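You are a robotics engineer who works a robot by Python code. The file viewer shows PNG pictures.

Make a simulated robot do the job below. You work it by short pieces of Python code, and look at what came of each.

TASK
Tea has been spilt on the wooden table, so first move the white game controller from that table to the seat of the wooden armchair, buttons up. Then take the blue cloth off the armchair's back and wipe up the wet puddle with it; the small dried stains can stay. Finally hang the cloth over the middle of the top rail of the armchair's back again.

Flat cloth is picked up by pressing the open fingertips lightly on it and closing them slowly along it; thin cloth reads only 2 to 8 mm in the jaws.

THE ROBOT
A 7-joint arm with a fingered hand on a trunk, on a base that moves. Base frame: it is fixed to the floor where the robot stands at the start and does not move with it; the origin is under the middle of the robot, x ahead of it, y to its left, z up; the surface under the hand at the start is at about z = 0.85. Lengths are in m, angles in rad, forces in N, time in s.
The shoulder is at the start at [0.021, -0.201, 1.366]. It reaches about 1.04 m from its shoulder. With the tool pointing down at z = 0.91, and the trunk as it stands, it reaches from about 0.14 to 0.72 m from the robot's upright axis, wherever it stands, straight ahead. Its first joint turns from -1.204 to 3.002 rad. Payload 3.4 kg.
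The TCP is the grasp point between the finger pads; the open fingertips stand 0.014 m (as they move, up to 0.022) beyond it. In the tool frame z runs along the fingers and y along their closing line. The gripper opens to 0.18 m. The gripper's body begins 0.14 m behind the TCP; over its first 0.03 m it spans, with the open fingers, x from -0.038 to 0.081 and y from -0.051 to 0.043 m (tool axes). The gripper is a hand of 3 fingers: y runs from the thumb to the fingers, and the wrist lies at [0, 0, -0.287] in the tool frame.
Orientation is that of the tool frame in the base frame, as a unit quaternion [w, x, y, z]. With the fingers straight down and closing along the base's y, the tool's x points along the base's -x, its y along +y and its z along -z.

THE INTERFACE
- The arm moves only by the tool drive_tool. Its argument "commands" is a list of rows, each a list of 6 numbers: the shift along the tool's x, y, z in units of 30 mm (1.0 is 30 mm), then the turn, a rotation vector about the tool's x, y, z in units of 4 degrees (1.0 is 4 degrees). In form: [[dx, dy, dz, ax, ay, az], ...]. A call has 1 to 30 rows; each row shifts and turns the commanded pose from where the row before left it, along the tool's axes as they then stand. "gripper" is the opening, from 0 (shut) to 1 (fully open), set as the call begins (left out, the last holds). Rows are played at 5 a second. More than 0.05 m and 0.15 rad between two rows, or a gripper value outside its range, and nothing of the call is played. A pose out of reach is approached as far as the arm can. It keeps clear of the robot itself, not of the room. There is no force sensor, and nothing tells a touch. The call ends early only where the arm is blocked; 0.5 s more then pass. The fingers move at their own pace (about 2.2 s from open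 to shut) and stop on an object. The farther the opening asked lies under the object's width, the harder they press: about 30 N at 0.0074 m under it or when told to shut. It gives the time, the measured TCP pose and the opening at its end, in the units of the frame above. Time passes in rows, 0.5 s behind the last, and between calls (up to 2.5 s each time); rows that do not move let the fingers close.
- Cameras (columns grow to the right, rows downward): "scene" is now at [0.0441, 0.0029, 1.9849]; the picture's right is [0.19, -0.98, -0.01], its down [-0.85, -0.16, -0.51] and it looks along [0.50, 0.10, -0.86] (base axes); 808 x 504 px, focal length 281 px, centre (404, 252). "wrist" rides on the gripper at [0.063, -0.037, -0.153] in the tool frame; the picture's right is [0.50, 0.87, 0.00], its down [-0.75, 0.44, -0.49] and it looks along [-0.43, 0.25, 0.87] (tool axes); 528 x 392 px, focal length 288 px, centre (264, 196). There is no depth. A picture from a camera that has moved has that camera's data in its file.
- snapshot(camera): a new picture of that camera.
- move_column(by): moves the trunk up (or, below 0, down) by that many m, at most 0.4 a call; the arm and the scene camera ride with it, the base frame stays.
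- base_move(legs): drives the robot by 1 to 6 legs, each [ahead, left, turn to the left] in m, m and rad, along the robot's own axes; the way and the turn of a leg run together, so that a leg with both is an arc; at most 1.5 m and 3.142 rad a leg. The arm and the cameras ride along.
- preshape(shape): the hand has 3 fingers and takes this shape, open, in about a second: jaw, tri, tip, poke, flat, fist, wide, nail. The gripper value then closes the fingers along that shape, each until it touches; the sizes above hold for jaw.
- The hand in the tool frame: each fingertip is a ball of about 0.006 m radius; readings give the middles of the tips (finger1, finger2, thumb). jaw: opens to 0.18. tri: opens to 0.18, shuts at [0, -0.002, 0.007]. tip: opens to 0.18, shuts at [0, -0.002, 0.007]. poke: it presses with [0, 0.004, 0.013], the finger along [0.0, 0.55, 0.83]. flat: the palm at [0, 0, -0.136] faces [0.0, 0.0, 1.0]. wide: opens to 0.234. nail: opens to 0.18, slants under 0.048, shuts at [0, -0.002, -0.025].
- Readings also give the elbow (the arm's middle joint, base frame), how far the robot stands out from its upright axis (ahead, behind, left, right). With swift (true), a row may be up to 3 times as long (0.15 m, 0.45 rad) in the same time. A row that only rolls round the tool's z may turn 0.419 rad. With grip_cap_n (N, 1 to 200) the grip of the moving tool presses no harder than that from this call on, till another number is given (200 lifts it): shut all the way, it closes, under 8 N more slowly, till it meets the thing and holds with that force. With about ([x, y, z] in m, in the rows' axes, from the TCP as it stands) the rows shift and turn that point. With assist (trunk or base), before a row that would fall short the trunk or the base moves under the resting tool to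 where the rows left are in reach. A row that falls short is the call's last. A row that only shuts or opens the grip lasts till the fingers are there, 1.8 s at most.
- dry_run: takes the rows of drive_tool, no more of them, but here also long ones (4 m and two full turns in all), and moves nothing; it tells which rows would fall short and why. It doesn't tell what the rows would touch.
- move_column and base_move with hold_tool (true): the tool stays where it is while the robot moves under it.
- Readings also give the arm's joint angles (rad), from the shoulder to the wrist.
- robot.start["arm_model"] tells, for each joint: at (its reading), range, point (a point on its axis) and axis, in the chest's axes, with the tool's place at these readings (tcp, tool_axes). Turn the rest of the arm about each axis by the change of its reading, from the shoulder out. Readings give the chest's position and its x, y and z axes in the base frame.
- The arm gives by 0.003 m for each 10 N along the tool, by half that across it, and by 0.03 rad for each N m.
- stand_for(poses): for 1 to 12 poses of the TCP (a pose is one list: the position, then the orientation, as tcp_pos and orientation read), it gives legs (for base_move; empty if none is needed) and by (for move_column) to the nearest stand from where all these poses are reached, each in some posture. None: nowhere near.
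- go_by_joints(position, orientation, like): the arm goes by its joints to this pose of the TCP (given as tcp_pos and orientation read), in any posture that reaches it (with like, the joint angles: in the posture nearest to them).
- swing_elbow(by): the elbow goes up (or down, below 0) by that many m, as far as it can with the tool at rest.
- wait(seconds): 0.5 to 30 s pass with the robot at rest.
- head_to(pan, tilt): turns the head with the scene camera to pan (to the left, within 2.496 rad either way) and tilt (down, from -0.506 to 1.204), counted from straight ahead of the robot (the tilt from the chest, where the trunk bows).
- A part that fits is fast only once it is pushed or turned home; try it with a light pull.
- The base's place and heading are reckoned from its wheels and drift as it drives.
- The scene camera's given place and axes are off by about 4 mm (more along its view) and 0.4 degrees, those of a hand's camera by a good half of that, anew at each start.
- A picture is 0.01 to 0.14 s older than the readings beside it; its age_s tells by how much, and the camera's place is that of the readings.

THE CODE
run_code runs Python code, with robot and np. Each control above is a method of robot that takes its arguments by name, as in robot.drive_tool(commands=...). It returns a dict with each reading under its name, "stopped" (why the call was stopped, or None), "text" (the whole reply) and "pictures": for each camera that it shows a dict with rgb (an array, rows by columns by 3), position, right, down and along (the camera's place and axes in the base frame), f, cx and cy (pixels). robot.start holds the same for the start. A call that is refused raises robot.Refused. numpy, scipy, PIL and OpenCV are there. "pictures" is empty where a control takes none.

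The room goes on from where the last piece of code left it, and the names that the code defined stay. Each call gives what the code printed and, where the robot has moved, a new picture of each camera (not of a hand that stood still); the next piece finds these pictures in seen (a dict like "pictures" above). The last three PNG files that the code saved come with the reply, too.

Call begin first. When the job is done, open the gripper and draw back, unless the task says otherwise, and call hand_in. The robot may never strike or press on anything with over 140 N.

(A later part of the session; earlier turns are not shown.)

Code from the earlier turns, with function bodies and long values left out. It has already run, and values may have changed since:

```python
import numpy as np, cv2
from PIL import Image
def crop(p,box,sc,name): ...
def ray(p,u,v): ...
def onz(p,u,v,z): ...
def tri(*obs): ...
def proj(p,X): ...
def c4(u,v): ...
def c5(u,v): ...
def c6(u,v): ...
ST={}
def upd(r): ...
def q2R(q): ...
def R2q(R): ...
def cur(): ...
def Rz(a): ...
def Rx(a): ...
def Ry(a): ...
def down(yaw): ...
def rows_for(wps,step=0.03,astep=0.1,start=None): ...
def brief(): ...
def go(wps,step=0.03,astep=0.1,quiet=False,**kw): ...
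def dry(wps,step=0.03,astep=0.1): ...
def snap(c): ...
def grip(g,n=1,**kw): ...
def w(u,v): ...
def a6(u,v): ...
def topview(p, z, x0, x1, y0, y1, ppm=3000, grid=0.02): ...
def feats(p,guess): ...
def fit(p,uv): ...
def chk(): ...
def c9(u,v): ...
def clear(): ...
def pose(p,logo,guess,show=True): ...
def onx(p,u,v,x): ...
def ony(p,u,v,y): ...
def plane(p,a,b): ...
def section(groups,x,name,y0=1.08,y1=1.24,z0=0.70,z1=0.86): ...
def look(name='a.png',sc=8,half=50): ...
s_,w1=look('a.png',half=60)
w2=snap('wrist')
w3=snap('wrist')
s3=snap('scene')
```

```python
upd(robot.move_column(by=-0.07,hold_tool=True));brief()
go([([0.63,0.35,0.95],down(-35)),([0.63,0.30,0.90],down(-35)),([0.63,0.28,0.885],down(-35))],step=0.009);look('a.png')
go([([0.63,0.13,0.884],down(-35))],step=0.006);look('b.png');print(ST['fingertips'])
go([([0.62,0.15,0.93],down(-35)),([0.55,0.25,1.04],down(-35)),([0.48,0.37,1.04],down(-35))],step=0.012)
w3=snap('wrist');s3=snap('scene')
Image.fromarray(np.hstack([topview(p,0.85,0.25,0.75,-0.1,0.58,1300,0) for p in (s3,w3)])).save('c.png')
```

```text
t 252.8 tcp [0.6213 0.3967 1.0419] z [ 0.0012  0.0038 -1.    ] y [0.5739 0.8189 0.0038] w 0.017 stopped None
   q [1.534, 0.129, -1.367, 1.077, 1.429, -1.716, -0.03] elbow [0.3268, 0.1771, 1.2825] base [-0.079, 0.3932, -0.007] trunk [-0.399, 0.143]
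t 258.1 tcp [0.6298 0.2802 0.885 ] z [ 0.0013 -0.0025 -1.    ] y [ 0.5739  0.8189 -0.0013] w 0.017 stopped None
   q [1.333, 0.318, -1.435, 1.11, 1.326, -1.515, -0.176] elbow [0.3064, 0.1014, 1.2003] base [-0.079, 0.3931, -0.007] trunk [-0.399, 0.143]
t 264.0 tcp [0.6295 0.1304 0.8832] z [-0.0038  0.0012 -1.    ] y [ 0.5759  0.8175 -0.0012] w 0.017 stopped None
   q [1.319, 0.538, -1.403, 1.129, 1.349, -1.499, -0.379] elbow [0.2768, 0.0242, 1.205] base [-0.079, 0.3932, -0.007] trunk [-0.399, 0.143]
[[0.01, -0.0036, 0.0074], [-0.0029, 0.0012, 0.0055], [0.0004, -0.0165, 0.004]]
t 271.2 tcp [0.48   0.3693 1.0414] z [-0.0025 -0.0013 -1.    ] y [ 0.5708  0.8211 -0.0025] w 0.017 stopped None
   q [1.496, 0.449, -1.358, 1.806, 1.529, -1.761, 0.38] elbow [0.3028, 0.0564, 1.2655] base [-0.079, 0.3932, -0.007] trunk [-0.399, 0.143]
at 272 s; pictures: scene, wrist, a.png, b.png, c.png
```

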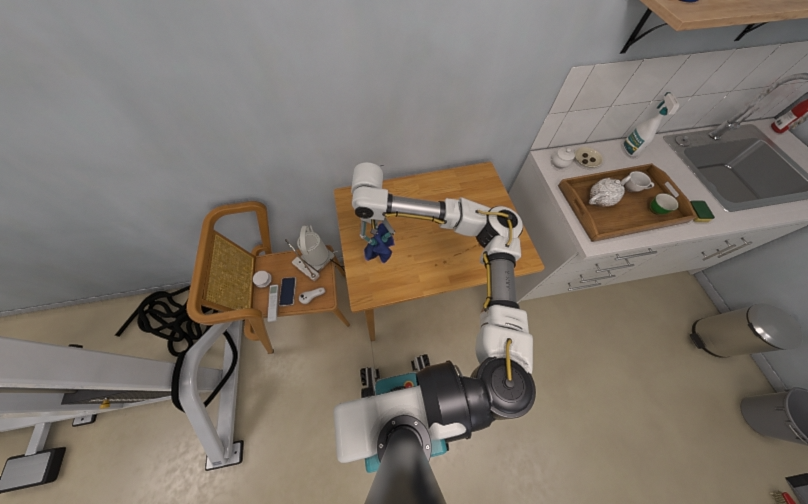

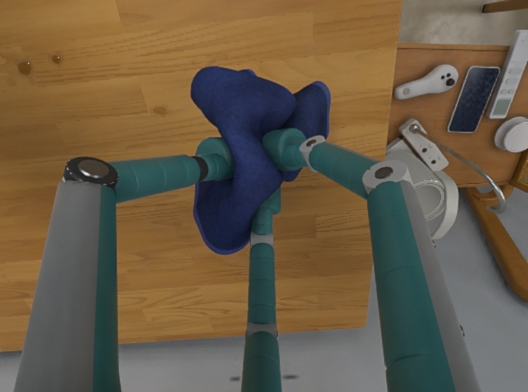

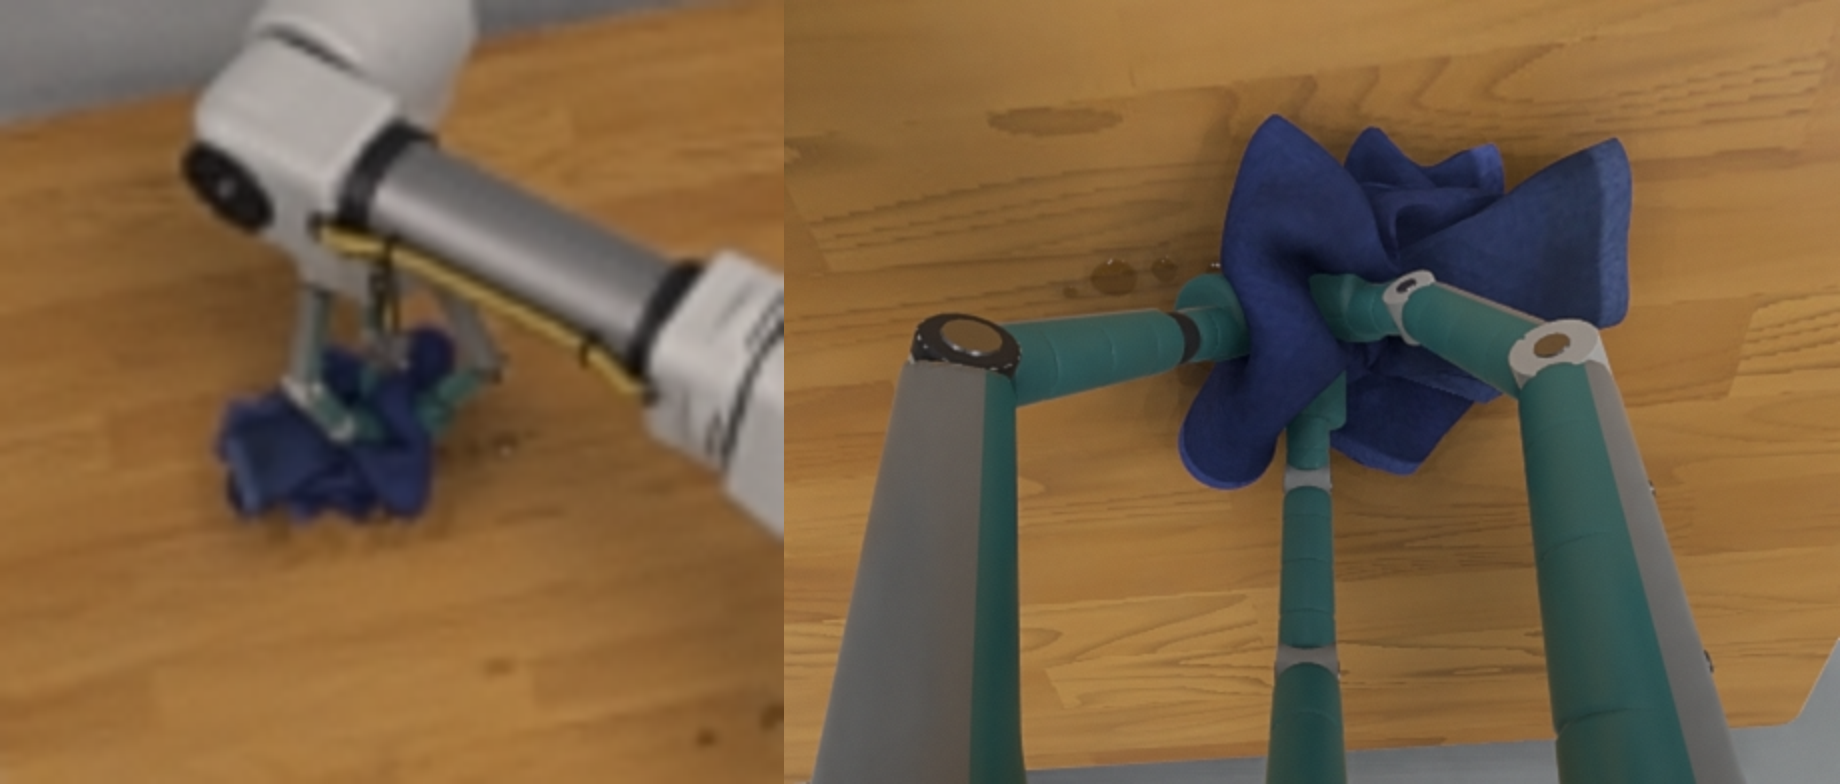

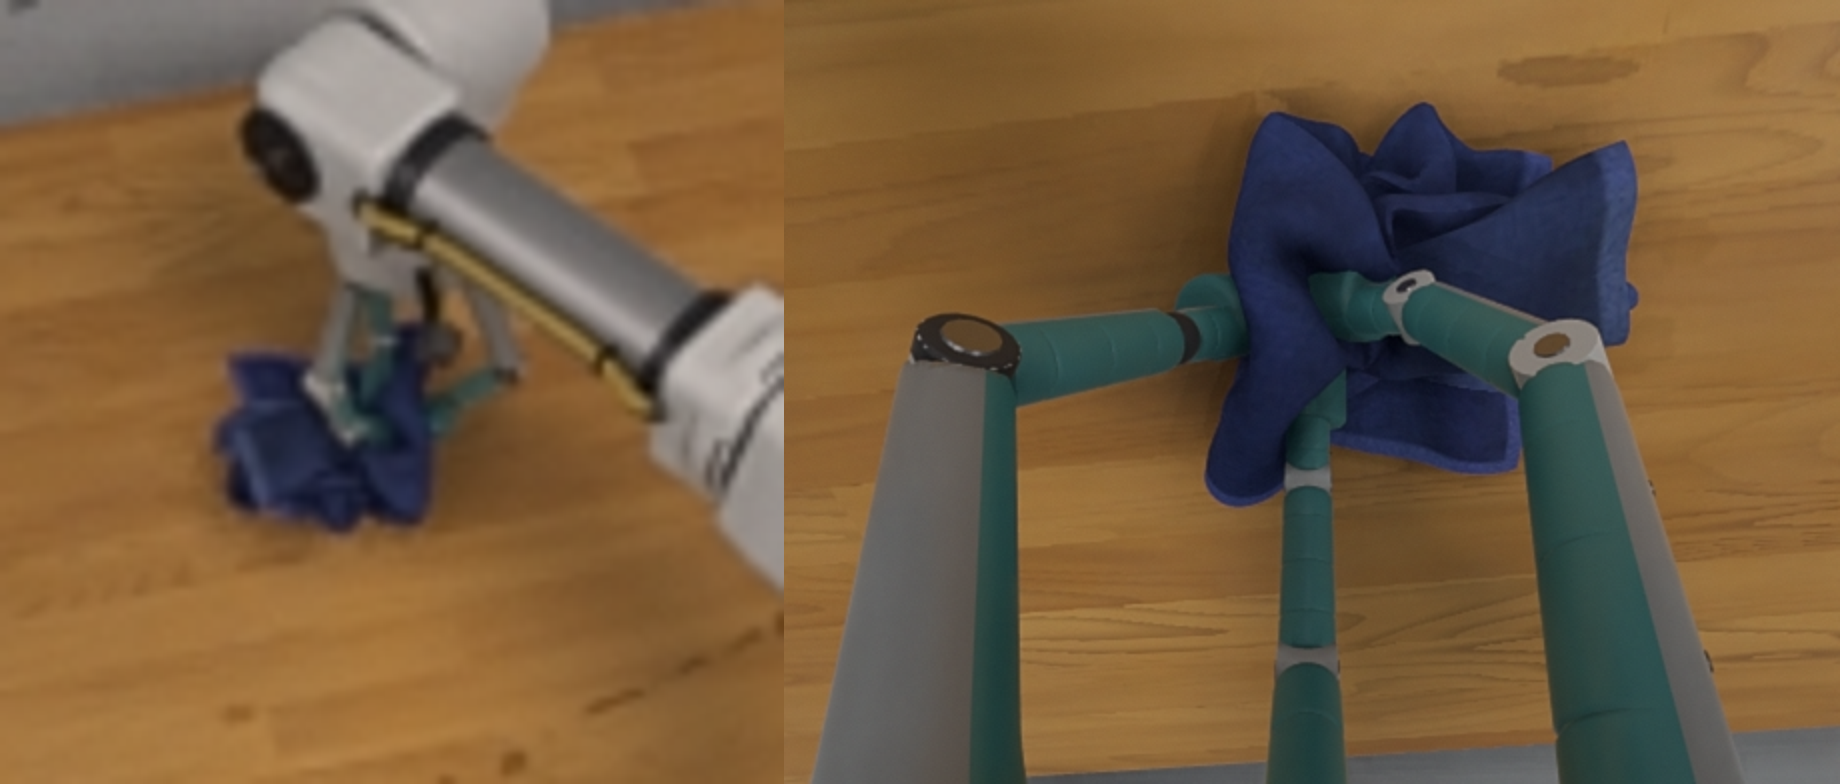

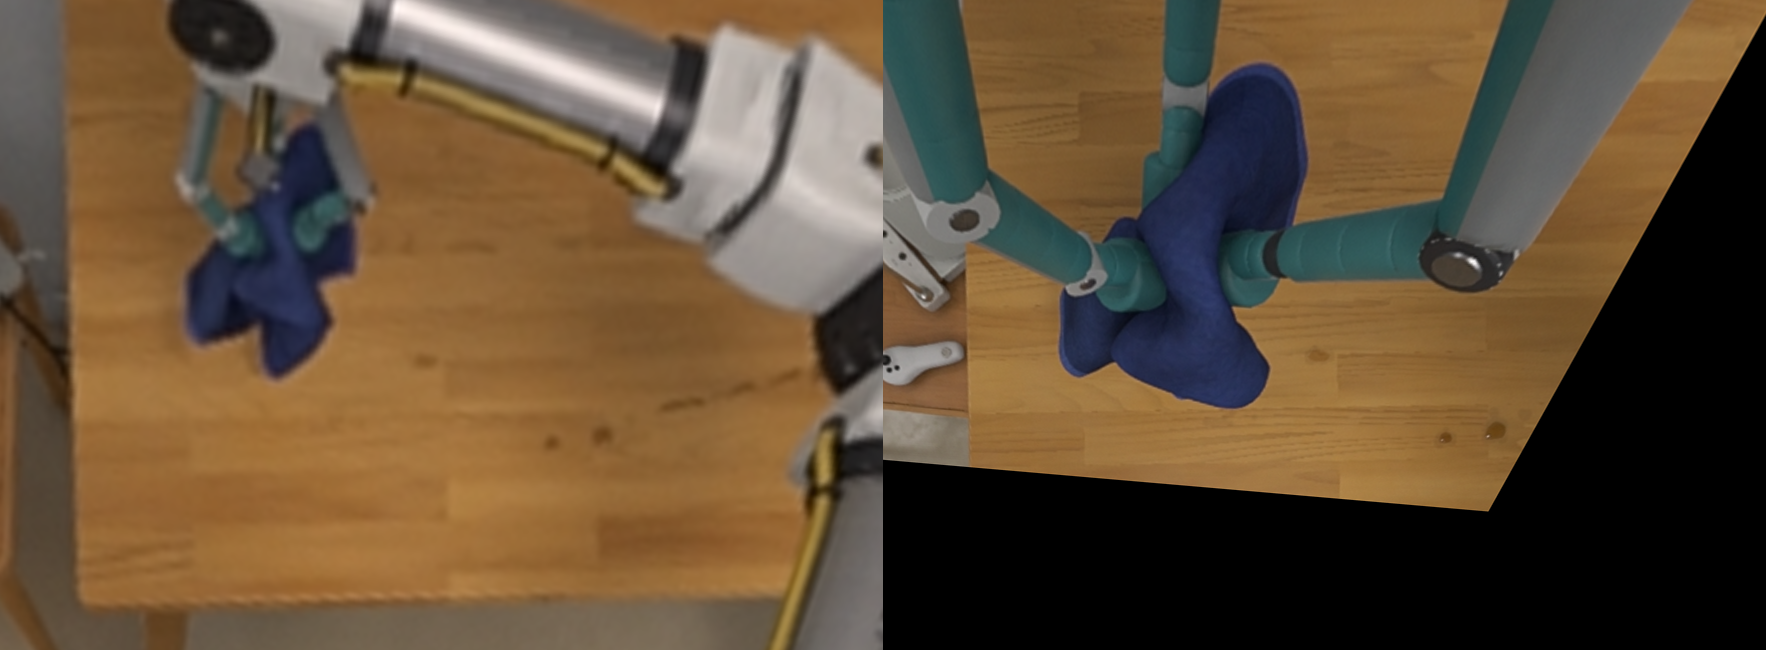

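```python
go([([0.40,0.45,1.02],down(-35)),([0.40,0.42,0.95],down(-35)),([0.40,0.38,0.90],down(-35)),([0.40,0.36,0.885],down(-35))],step=0.01)
go([([0.405,0.17,0.884],down(-35))],step=0.008)
go([([0.44,0.05,0.884],down(-30)),([0.47,-0.06,0.884],down(-25)),([0.49,-0.15,0.884],down(-25))],step=0.006);look('a.png');print(ST['fingertips'])
go([([0.49,-0.13,0.93],down(-25)),([0.50,-0.06,1.05],down(-25))],step=0.012)
go([([0.52,0.13,1.08],down(-35))],step=0.015)
w3=snap('wrist');s3=snap('scene')
Image.fromarray(np.hstack([topview(p,0.85,0.25,0.75,-0.3,0.58,1000,0) for p in (s3,w3)])).save('c.png')
crop(w3,(0,0,528,392),2.5,'b.png')
```

```text
t 280.7 tcp [0.4007 0.3601 0.8846] z [ 0.0044  0.0007 -1.    ] y [0.5759 0.8175 0.0031] w 0.017 stopped None
   q [1.269, 0.557, -1.55, 2.044, 1.257, -1.564, 0.525] elbow [0.2672, 0.0186, 1.1835] base [-0.079, 0.3932, -0.007] trunk [-0.399, 0.143]
t 286.2 tcp [0.404  0.1711 0.8835] z [-0.0044 -0.0007 -1.    ] y [ 0.5775  0.8164 -0.0031] w 0.0169 stopped None
   q [1.253, 0.977, -1.517, 2.121, 1.297, -1.485, 0.192] elbow [0.1696, -0.1073, 1.2136] base [-0.079, 0.3932, -0.007] trunk [-0.399, 0.143]
t 299.3 tcp [ 0.4927 -0.1504  0.8835] z [-0.0007  0.0063 -1.    ] y [0.4198 0.9076 0.0054] w 0.017 stopped None
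   q [1.292, 1.131, -1.456, 1.391, 1.475, -1.398, -0.88] elbow [0.1249, -0.1431, 1.241] base [-0.079, 0.3932, -0.007] trunk [-0.399, 0.143]
[[0.0096, -0.003, 0.007], [-0.0037, 0.0013, 0.0059], [-0.0003, -0.0164, 0.0034]]
t 303.2 tcp [ 0.499  -0.061   1.0501] z [ 0.0054 -0.0032 -1.    ] y [ 0.418   0.9084 -0.0007] w 0.0169 stopped None
   q [1.581, 1.117, -1.421, 1.628, 1.564, -1.712, -0.63] elbow [0.1396, -0.1408, 1.2881] base [-0.079, 0.3932, -0.007] trunk [-0.399, 0.143]
t 306.5 tcp [0.5207 0.1295 1.0794] z [ 0.  0. -1.] y [0.5739 0.8189 0.    ] w 0.0169 stopped None
   q [1.59, 0.845, -1.386, 1.731, 1.599, -1.761, -0.07] elbow [0.2218, -0.0751, 1.3043] base [-0.0789, 0.3932, -0.007] trunk [-0.399, 0.143]
at 307 s; pictures: scene, wrist, a.png, c.png, b.png
```

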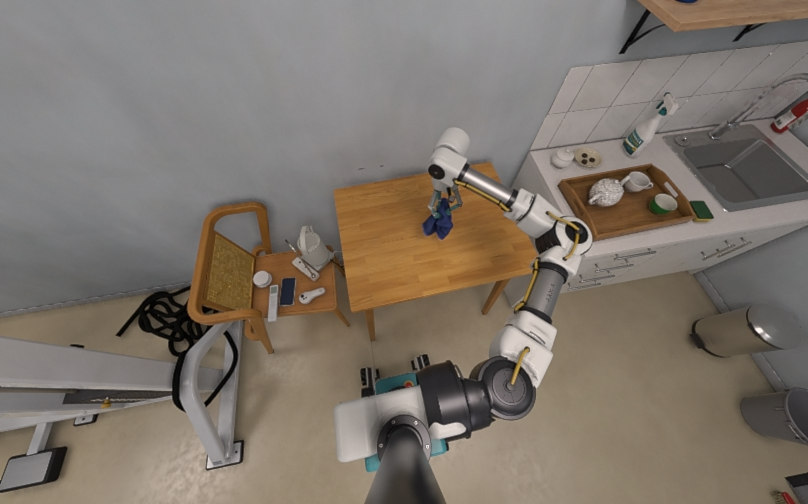

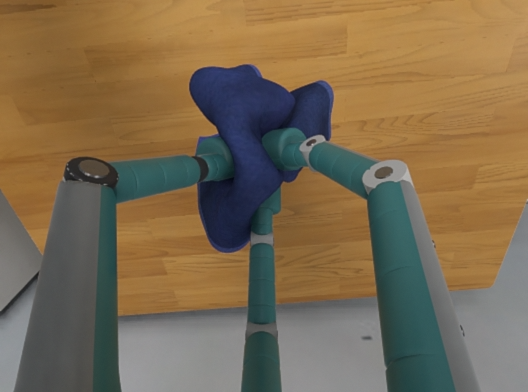

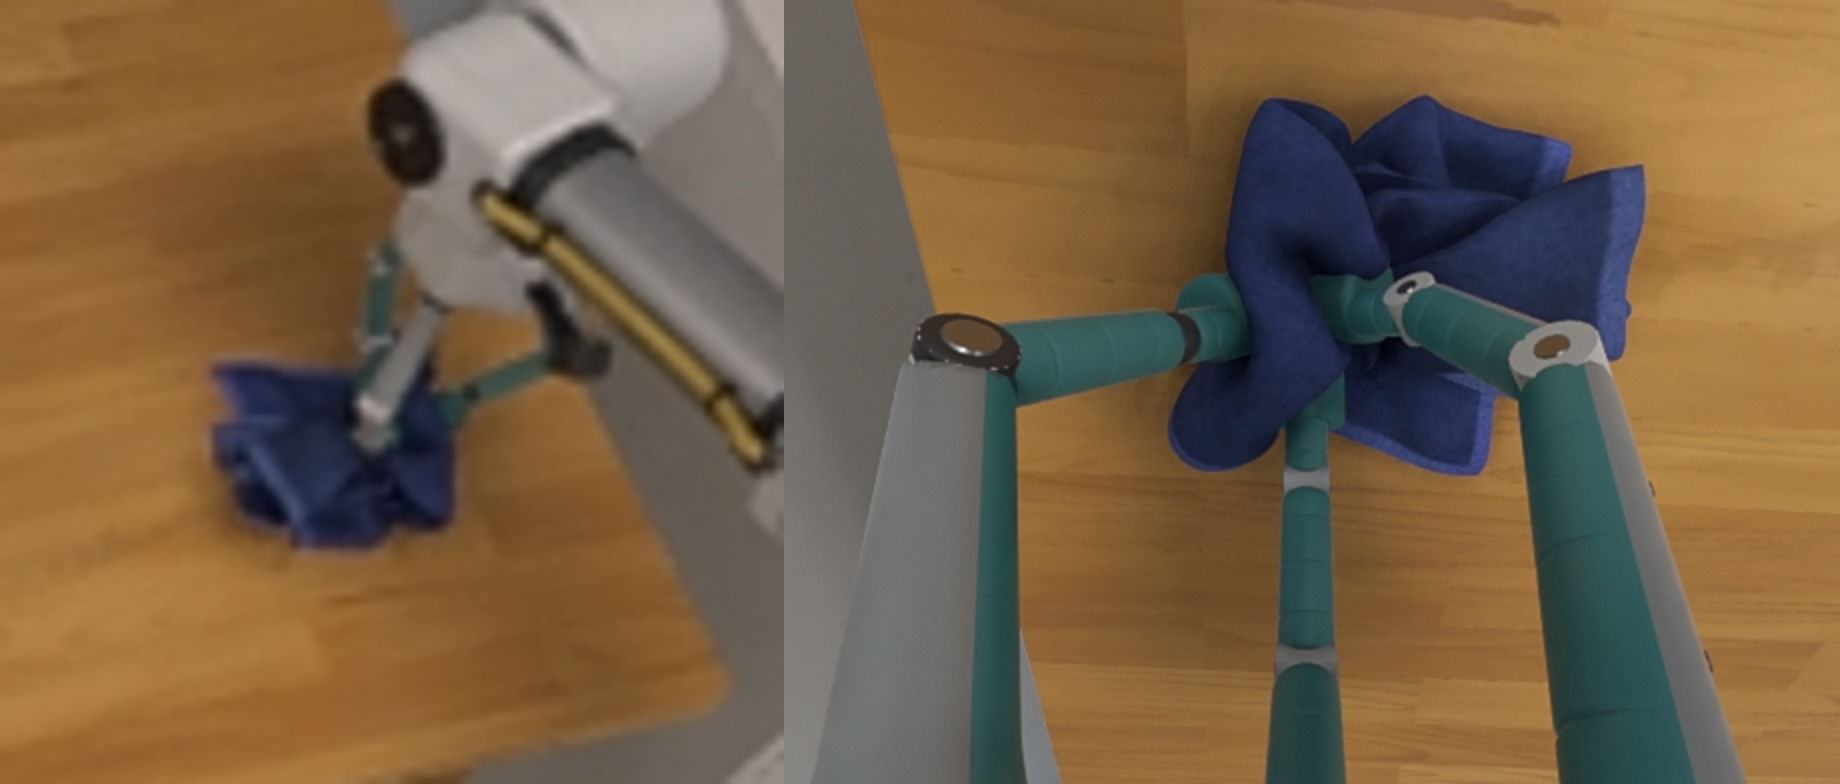

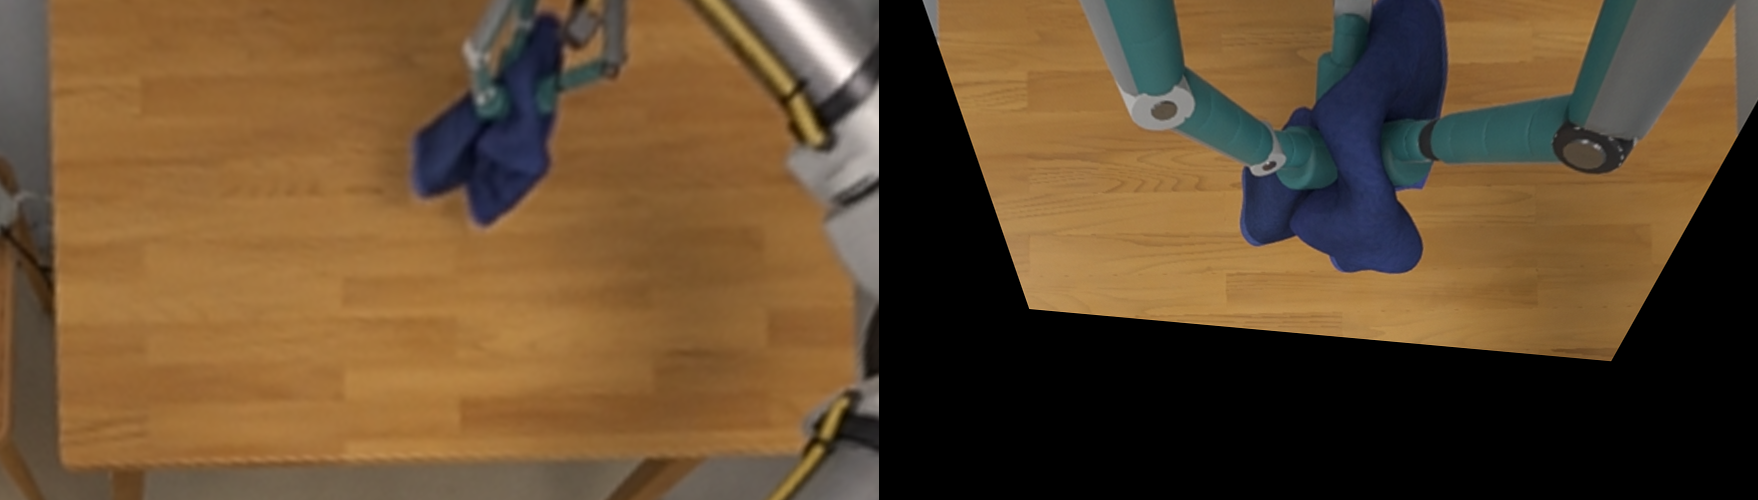

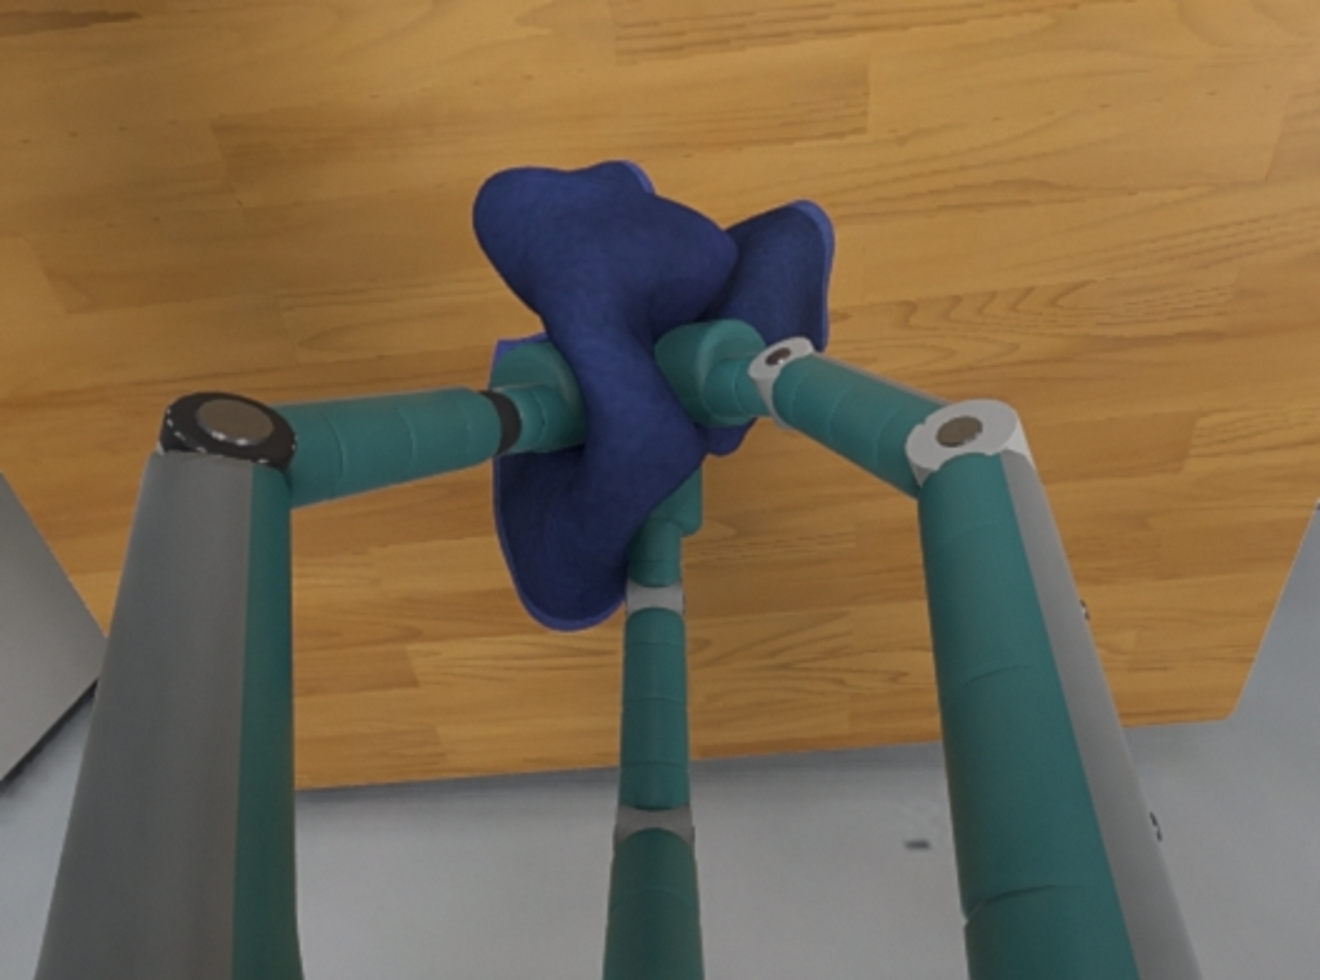

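```python
go([([0.45,0.46,1.04],down(-60))],step=0.02)
crop(snap('wrist'),(0,0,528,392),2.5,'b.png')
go([([0.55,0.30,1.12],down(-110))],step=0.02)
V=[]
for yaw in (-110,-65,-25,15,60,110):
    go([([0.55,0.30,1.12],down(yaw))],astep=0.07,quiet=True);upd(robot.wait(seconds=0.7))
    V.append((snap('scene'),*cur()))
def tile(V,half=40,sc=7.5):
    ims=[]
    for s_,p,R in V:
        u,v=np.round(proj(s_,p-[0,0,0.06])).astype(int);s_['o']=(u-half,v-half)
        ims.append(np.array(Image.fromarray(s_['rgb']).crop((u-half,v-half,u+half,v+half)).resize((int(2*half*sc),)*2,Image.BICUBIC)))
    return ims
ims=tile(V)
Image.fromarray(np.vstack([np.hstack(ims[:3]),np.hstack(ims[3:])])).save('a.png');brief()
```

```text
t 312.2 tcp [0.4504 0.4621 1.038 ] z [-0.0047 -0.0042 -1.    ] y [ 0.8647  0.5023 -0.0062] w 0.0166 stopped None
   q [1.585, 0.274, -1.475, 1.766, 1.588, -1.67, 0.969] elbow [0.3225, 0.1206, 1.2926] base [-0.079, 0.3932, -0.007] trunk [-0.399, 0.143]
t 315.8 tcp [0.5475 0.2993 1.1207] z [ 0.0056 -0.001  -1.    ] y [ 0.9394 -0.3427  0.0056] w 0.0149 stopped None
   q [1.7, 0.487, -1.415, 1.557, 1.66, -1.778, 1.436] elbow [0.2945, 0.0415, 1.3328] base [-0.079, 0.3931, -0.007] trunk [-0.399, 0.143]
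t 336.8 tcp [0.5497 0.2999 1.1184] z [ 0. -0. -1.] y [-0.9385 -0.3454  0.    ] w 0.0157 stopped None
   q [1.566, 0.473, -1.314, 1.56, 1.55, -1.82, -2.412] elbow [0.2959, 0.0429, 1.3206] base [-0.079, 0.3932, -0.007] trunk [-0.424, 0.118]
at 337 s; pictures: scene, wrist, b.png, a.png
```

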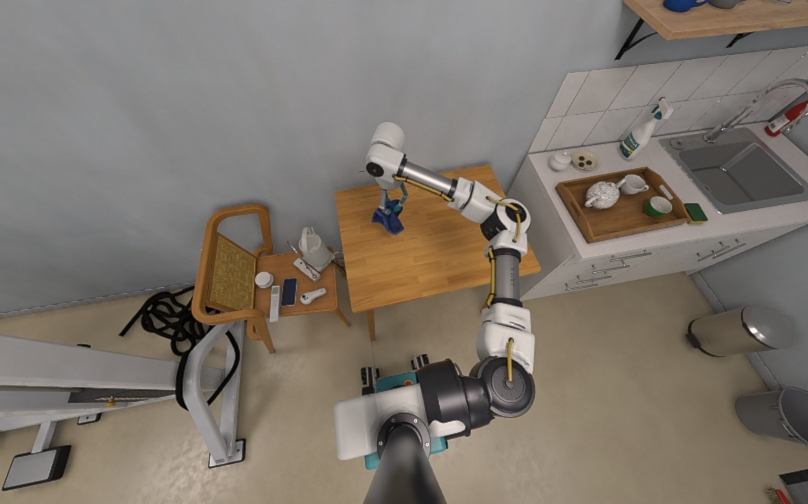

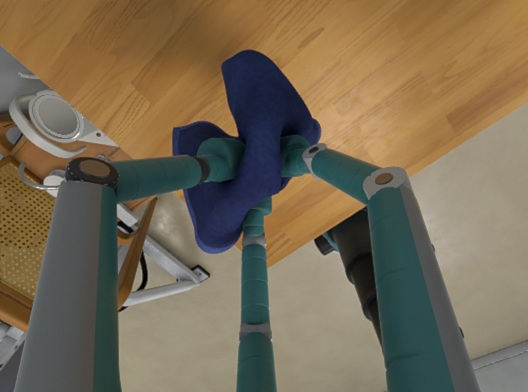

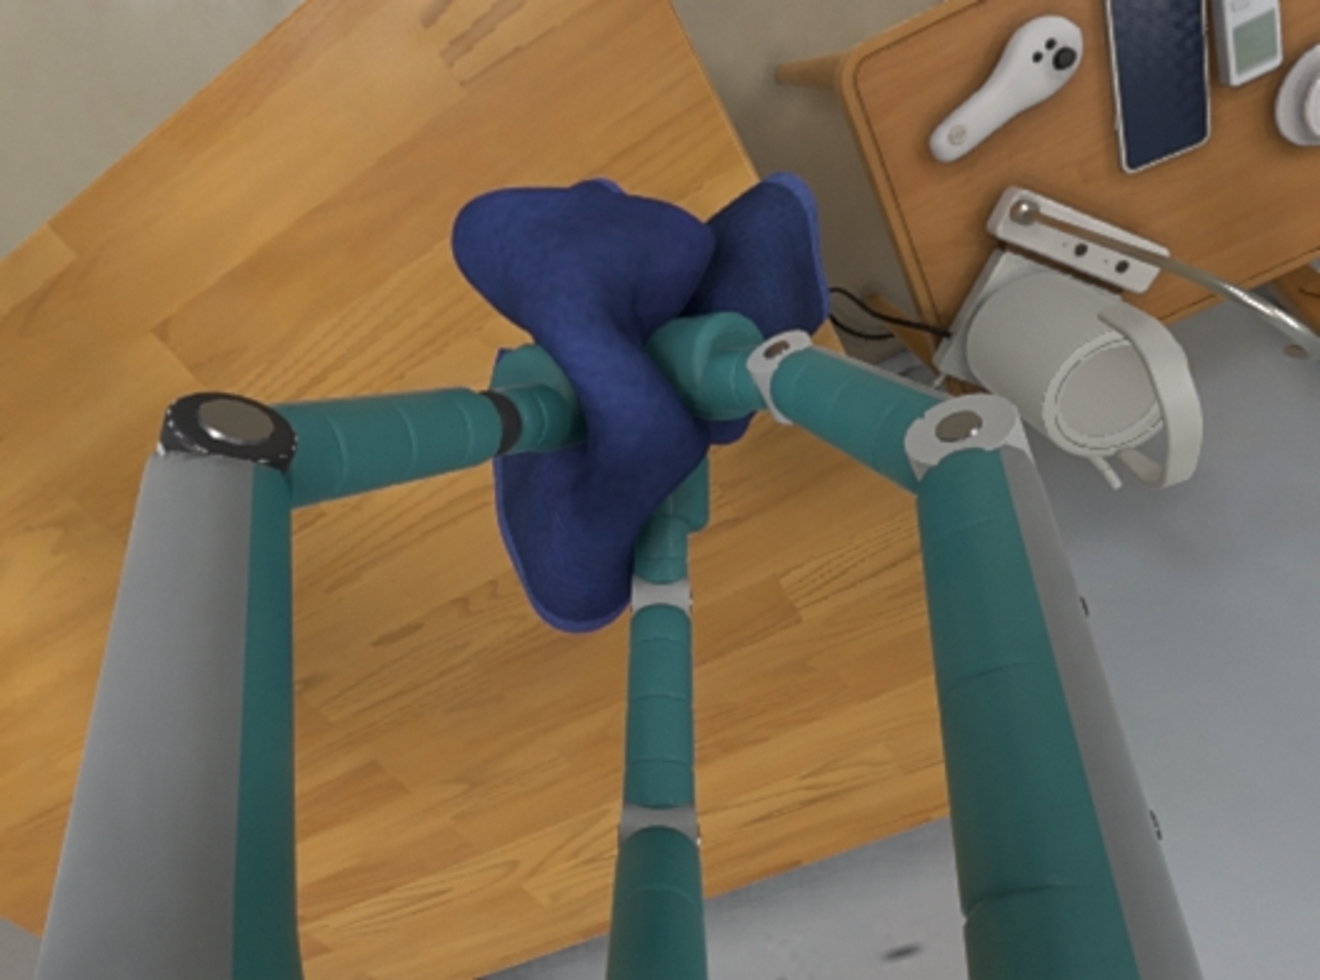

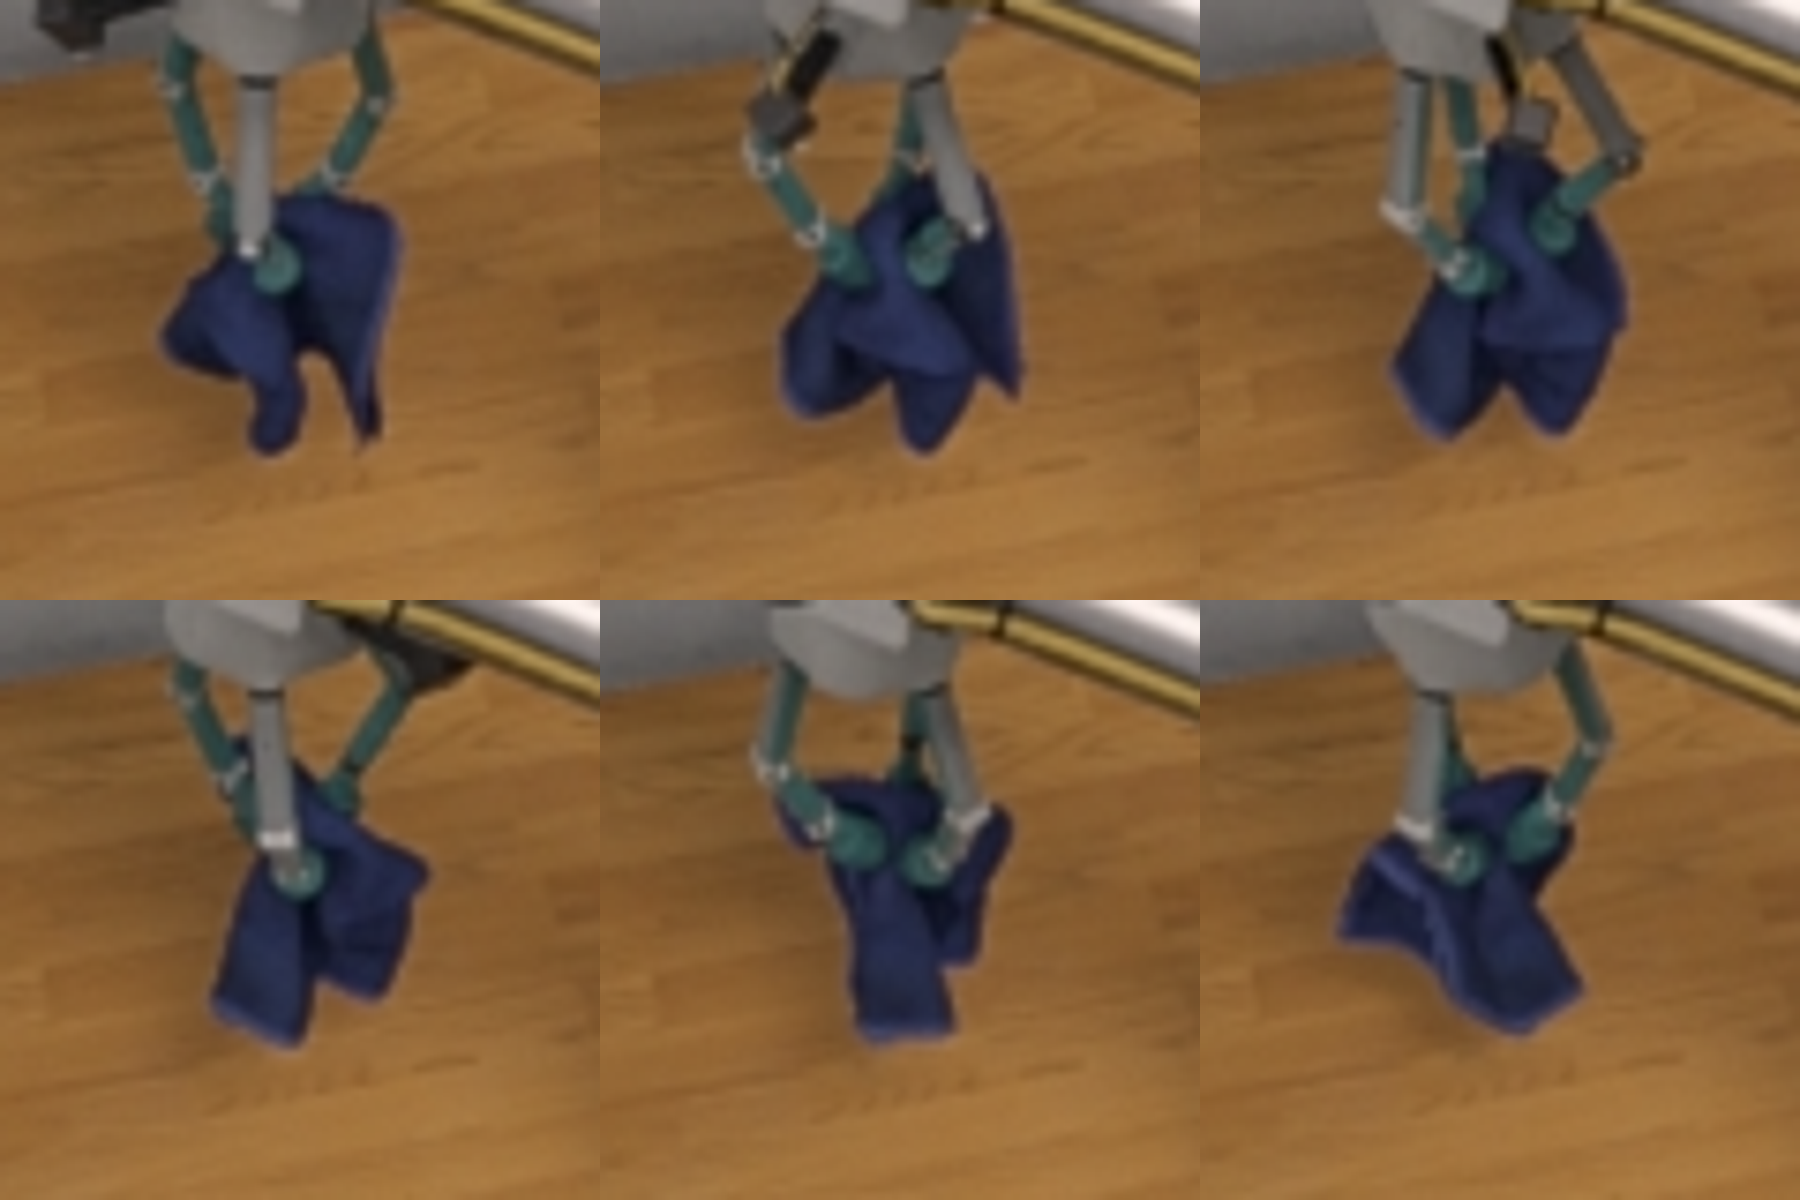

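```python
def toolcam(s_,p,R):
    return dict(position=R.T@(s_['position']-p),right=R.T@s_['right'],down=R.T@s_['down'],along=R.T@s_['along'],f=s_['f'],cx=s_['cx'],cy=s_['cy'])
def obs(i,u,v):
    s_,p,R=V[i];return (toolcam(s_,p,R),s_['o'][0]+(u%600)/7.5,s_['o'][1]+(v%600)/7.5)
for n,o in dict(B=[(2,1425,415),(3,255,1030),(4,905,1035),(5,1550,1010)],B1=[(2,1445,437),(3,295,1045),(4,950,1030),(5,1583,992)],B2=[(2,1395,370),(3,213,1008),(4,865,1040),(5,1520,1030)],F1=[(1,925,452),(2,1555,433),(3,378,997),(4,965,965)],F2=[(0,365,445),(1,1015,398),(2,1622,325)],F2b=[(0,365,445),(1,1015,398),(5,1340,935)],pad=[(1,848,258),(2,1478,272),(3,300,872),(4,928,862)]).items():
    print(n,*tri(*[obs(*a) for a in o]))
```

```text
B [0.0144 0.0314 0.1407] [0.0131 0.002  0.0067 0.0073]
B1 [0.0325 0.021  0.141 ] [0.0053 0.0029 0.0043 0.0028]
B2 [-0.0034  0.0464  0.1293] [0.0171 0.0033 0.0049 0.0156]
F1 [ 0.0173 -0.0324  0.1514] [0.0046 0.0027 0.0035 0.0048]
F2 [-0.0356 -0.0493  0.1174] [0.0066 0.0039 0.0039]
F2b [-0.0461 -0.0517  0.116 ] [0.0095 0.0142 0.0213]
pad [0.0197 0.0048 0.0124] [0.0051 0.001  0.0018 0.0036]
at 337 s; pictures: none, as the robot has not moved
```

```python
go([([0.50,0.36,1.10],down(40)),([0.48,0.38,1.10],down(-20))],astep=0.07,step=0.015);print(ST['fingertips'])
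upd(robot.base_move(legs=[[0.02,0.53,0]]));brief()
upd(robot.head_to(pan=0.0,tilt=1.15))
look('a.png',half=90)
s_=snap('scene');print(onz(s_,404,300,0))
```

```text
t 345.0 tcp [0.4806 0.3797 1.1013] z [-0.0007 -0.0039 -1.    ] y [ 0.3389  0.9408 -0.0039] w 0.0149 stopped None
   q [1.545, 0.414, -1.339, 1.77, 1.578, -1.796, 0.127] elbow [0.3035, 0.0677, 1.3118] base [-0.079, 0.3932, -0.007] trunk [-0.424, 0.118]
[[0.0122, -0.006, 0.0083], [-0.0005, 0.0025, 0.0067], [0.0002, -0.0155, 0.0039]]
t 348.8 tcp [0.5008 0.9101 1.1005] z [ 0.0002 -0.0102 -0.9999] y [ 0.3503  0.9366 -0.0095] w 0.0149 stopped None
   q [1.545, 0.412, -1.34, 1.77, 1.578, -1.796, 0.129] elbow [0.3217, 0.5924, 1.3117] base [-0.0618, 0.9209, -0.017] trunk [-0.424, 0.118]
[0.473  0.9173 0.    ]
at 352 s; pictures: scene, wrist, a.png
```

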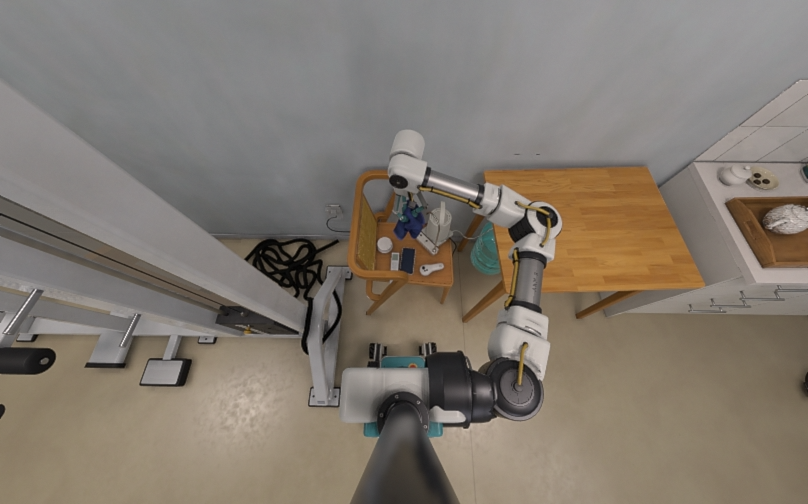

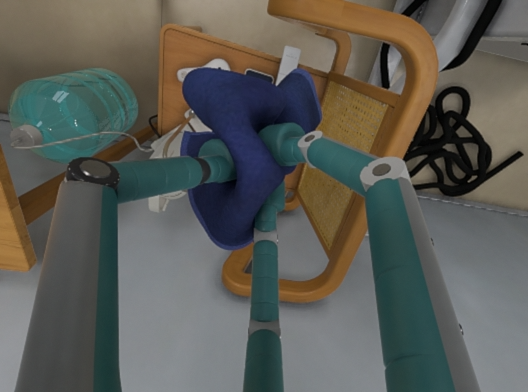

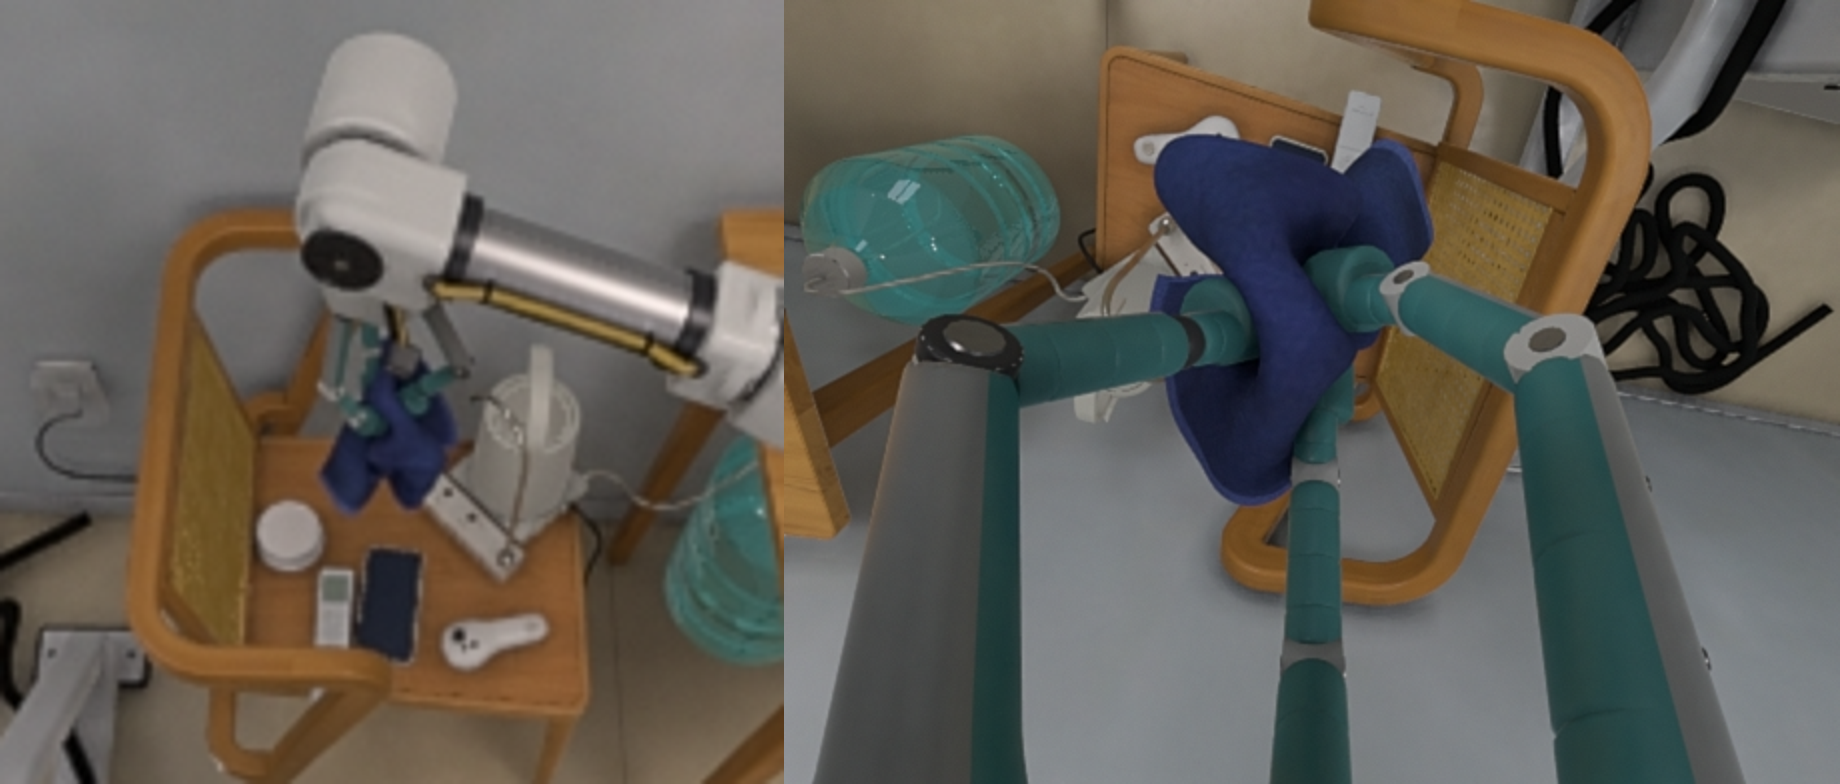

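```python
Image.fromarray(topview(s_,0.02,-0.4,0.8,0.4,1.6,800,0.1)).save('a.png')
```

```text
at 352 s; pictures: a.png
```

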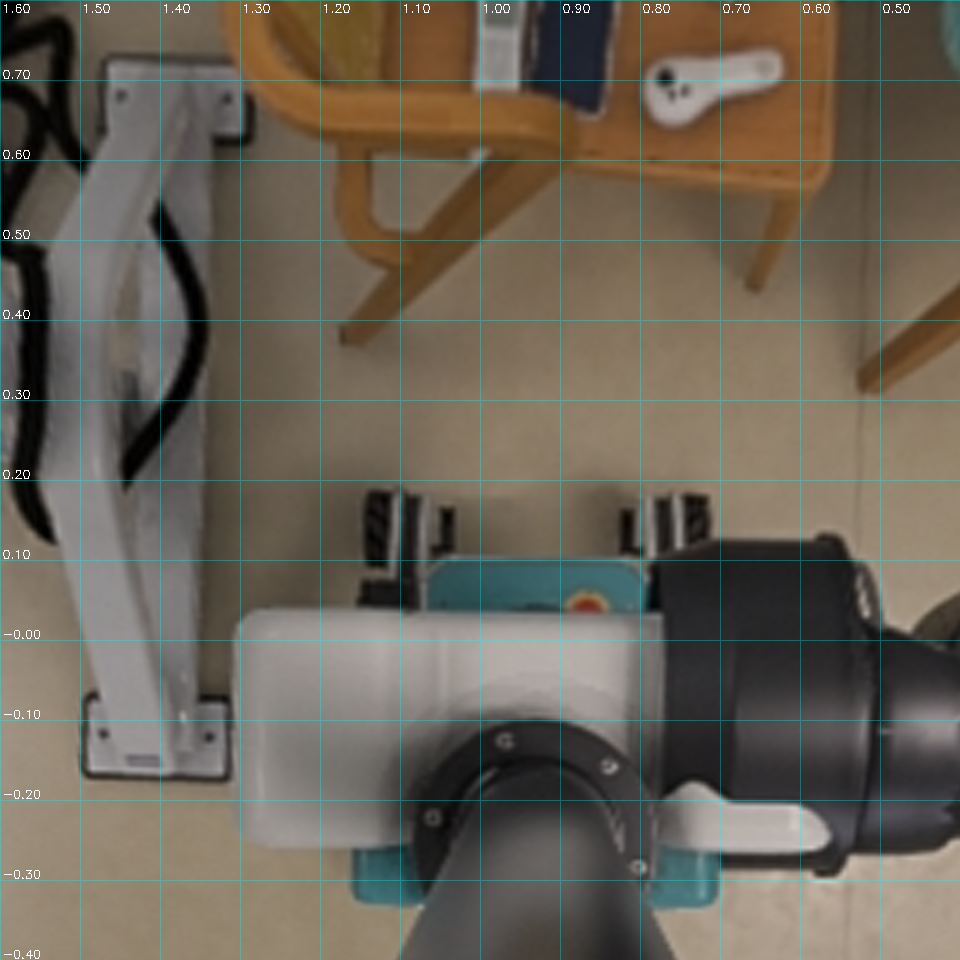

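```python
upd(robot.base_move(legs=[[0.07,0.07,0.05]]));brief()
upd(robot.head_to(pan=0.35,tilt=1.1))
go([([0.60,1.0,1.04],down(-15))],step=0.015)
D1=snap('wrist');SD=snap('scene')
go([([0.60,1.10,1.0],down(-15))],step=0.015)
D2=snap('wrist')
Image.fromarray(np.hstack([topview(p,0.797,0.3,0.98,0.95,1.3,1500,0.05) for p in (SD,D1,D2)])).save('b.png')
look('a.png',half=50)
dry([([0.645,1.14,0.97],down(-10)),([0.645,1.14,0.80],down(-10))])
```

```text
t 355.1 tcp [0.5724 0.9813 1.1004] z [-0.001   0.0062 -1.    ] y [0.31   0.9507 0.0056] w 0.0149 stopped None
   q [1.538, 0.447, -1.332, 1.789, 1.58, -1.791, 0.117] elbow [0.4048, 0.6647, 1.3123] base [0.0093, 0.9871, 0.04] trunk [-0.424, 0.118]
t 358.3 tcp [0.6005 0.9921 1.0388] z [ 0.003   0.0077 -1.    ] y [0.2598 0.9656 0.0082] w 0.0149 stopped None
   q [1.491, 0.45, -1.421, 1.709, 1.504, -1.672, -0.024] elbow [0.399, 0.6649, 1.2854] base [0.0086, 0.9924, 0.037] trunk [-0.416, 0.126]
t 361.2 tcp [0.6022 1.0713 1.0005] z [-0.0013  0.0204 -0.9998] y [0.2656 0.9639 0.0193] w 0.0149 stopped None
   q [1.457, 0.201, -1.454, 1.518, 1.445, -1.642, 0.035] elbow [0.4205, 0.7527, 1.2636] base [0.0073, 0.9842, 0.037] trunk [-0.414, 0.129]
every row is in reach
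fingertips at the last pose, as now bent (base frame): [[0.632, 1.144, 0.791], [0.645, 1.15, 0.793], [0.642, 1.133, 0.796]]
at 364 s; pictures: scene, wrist, b.png, a.png
```

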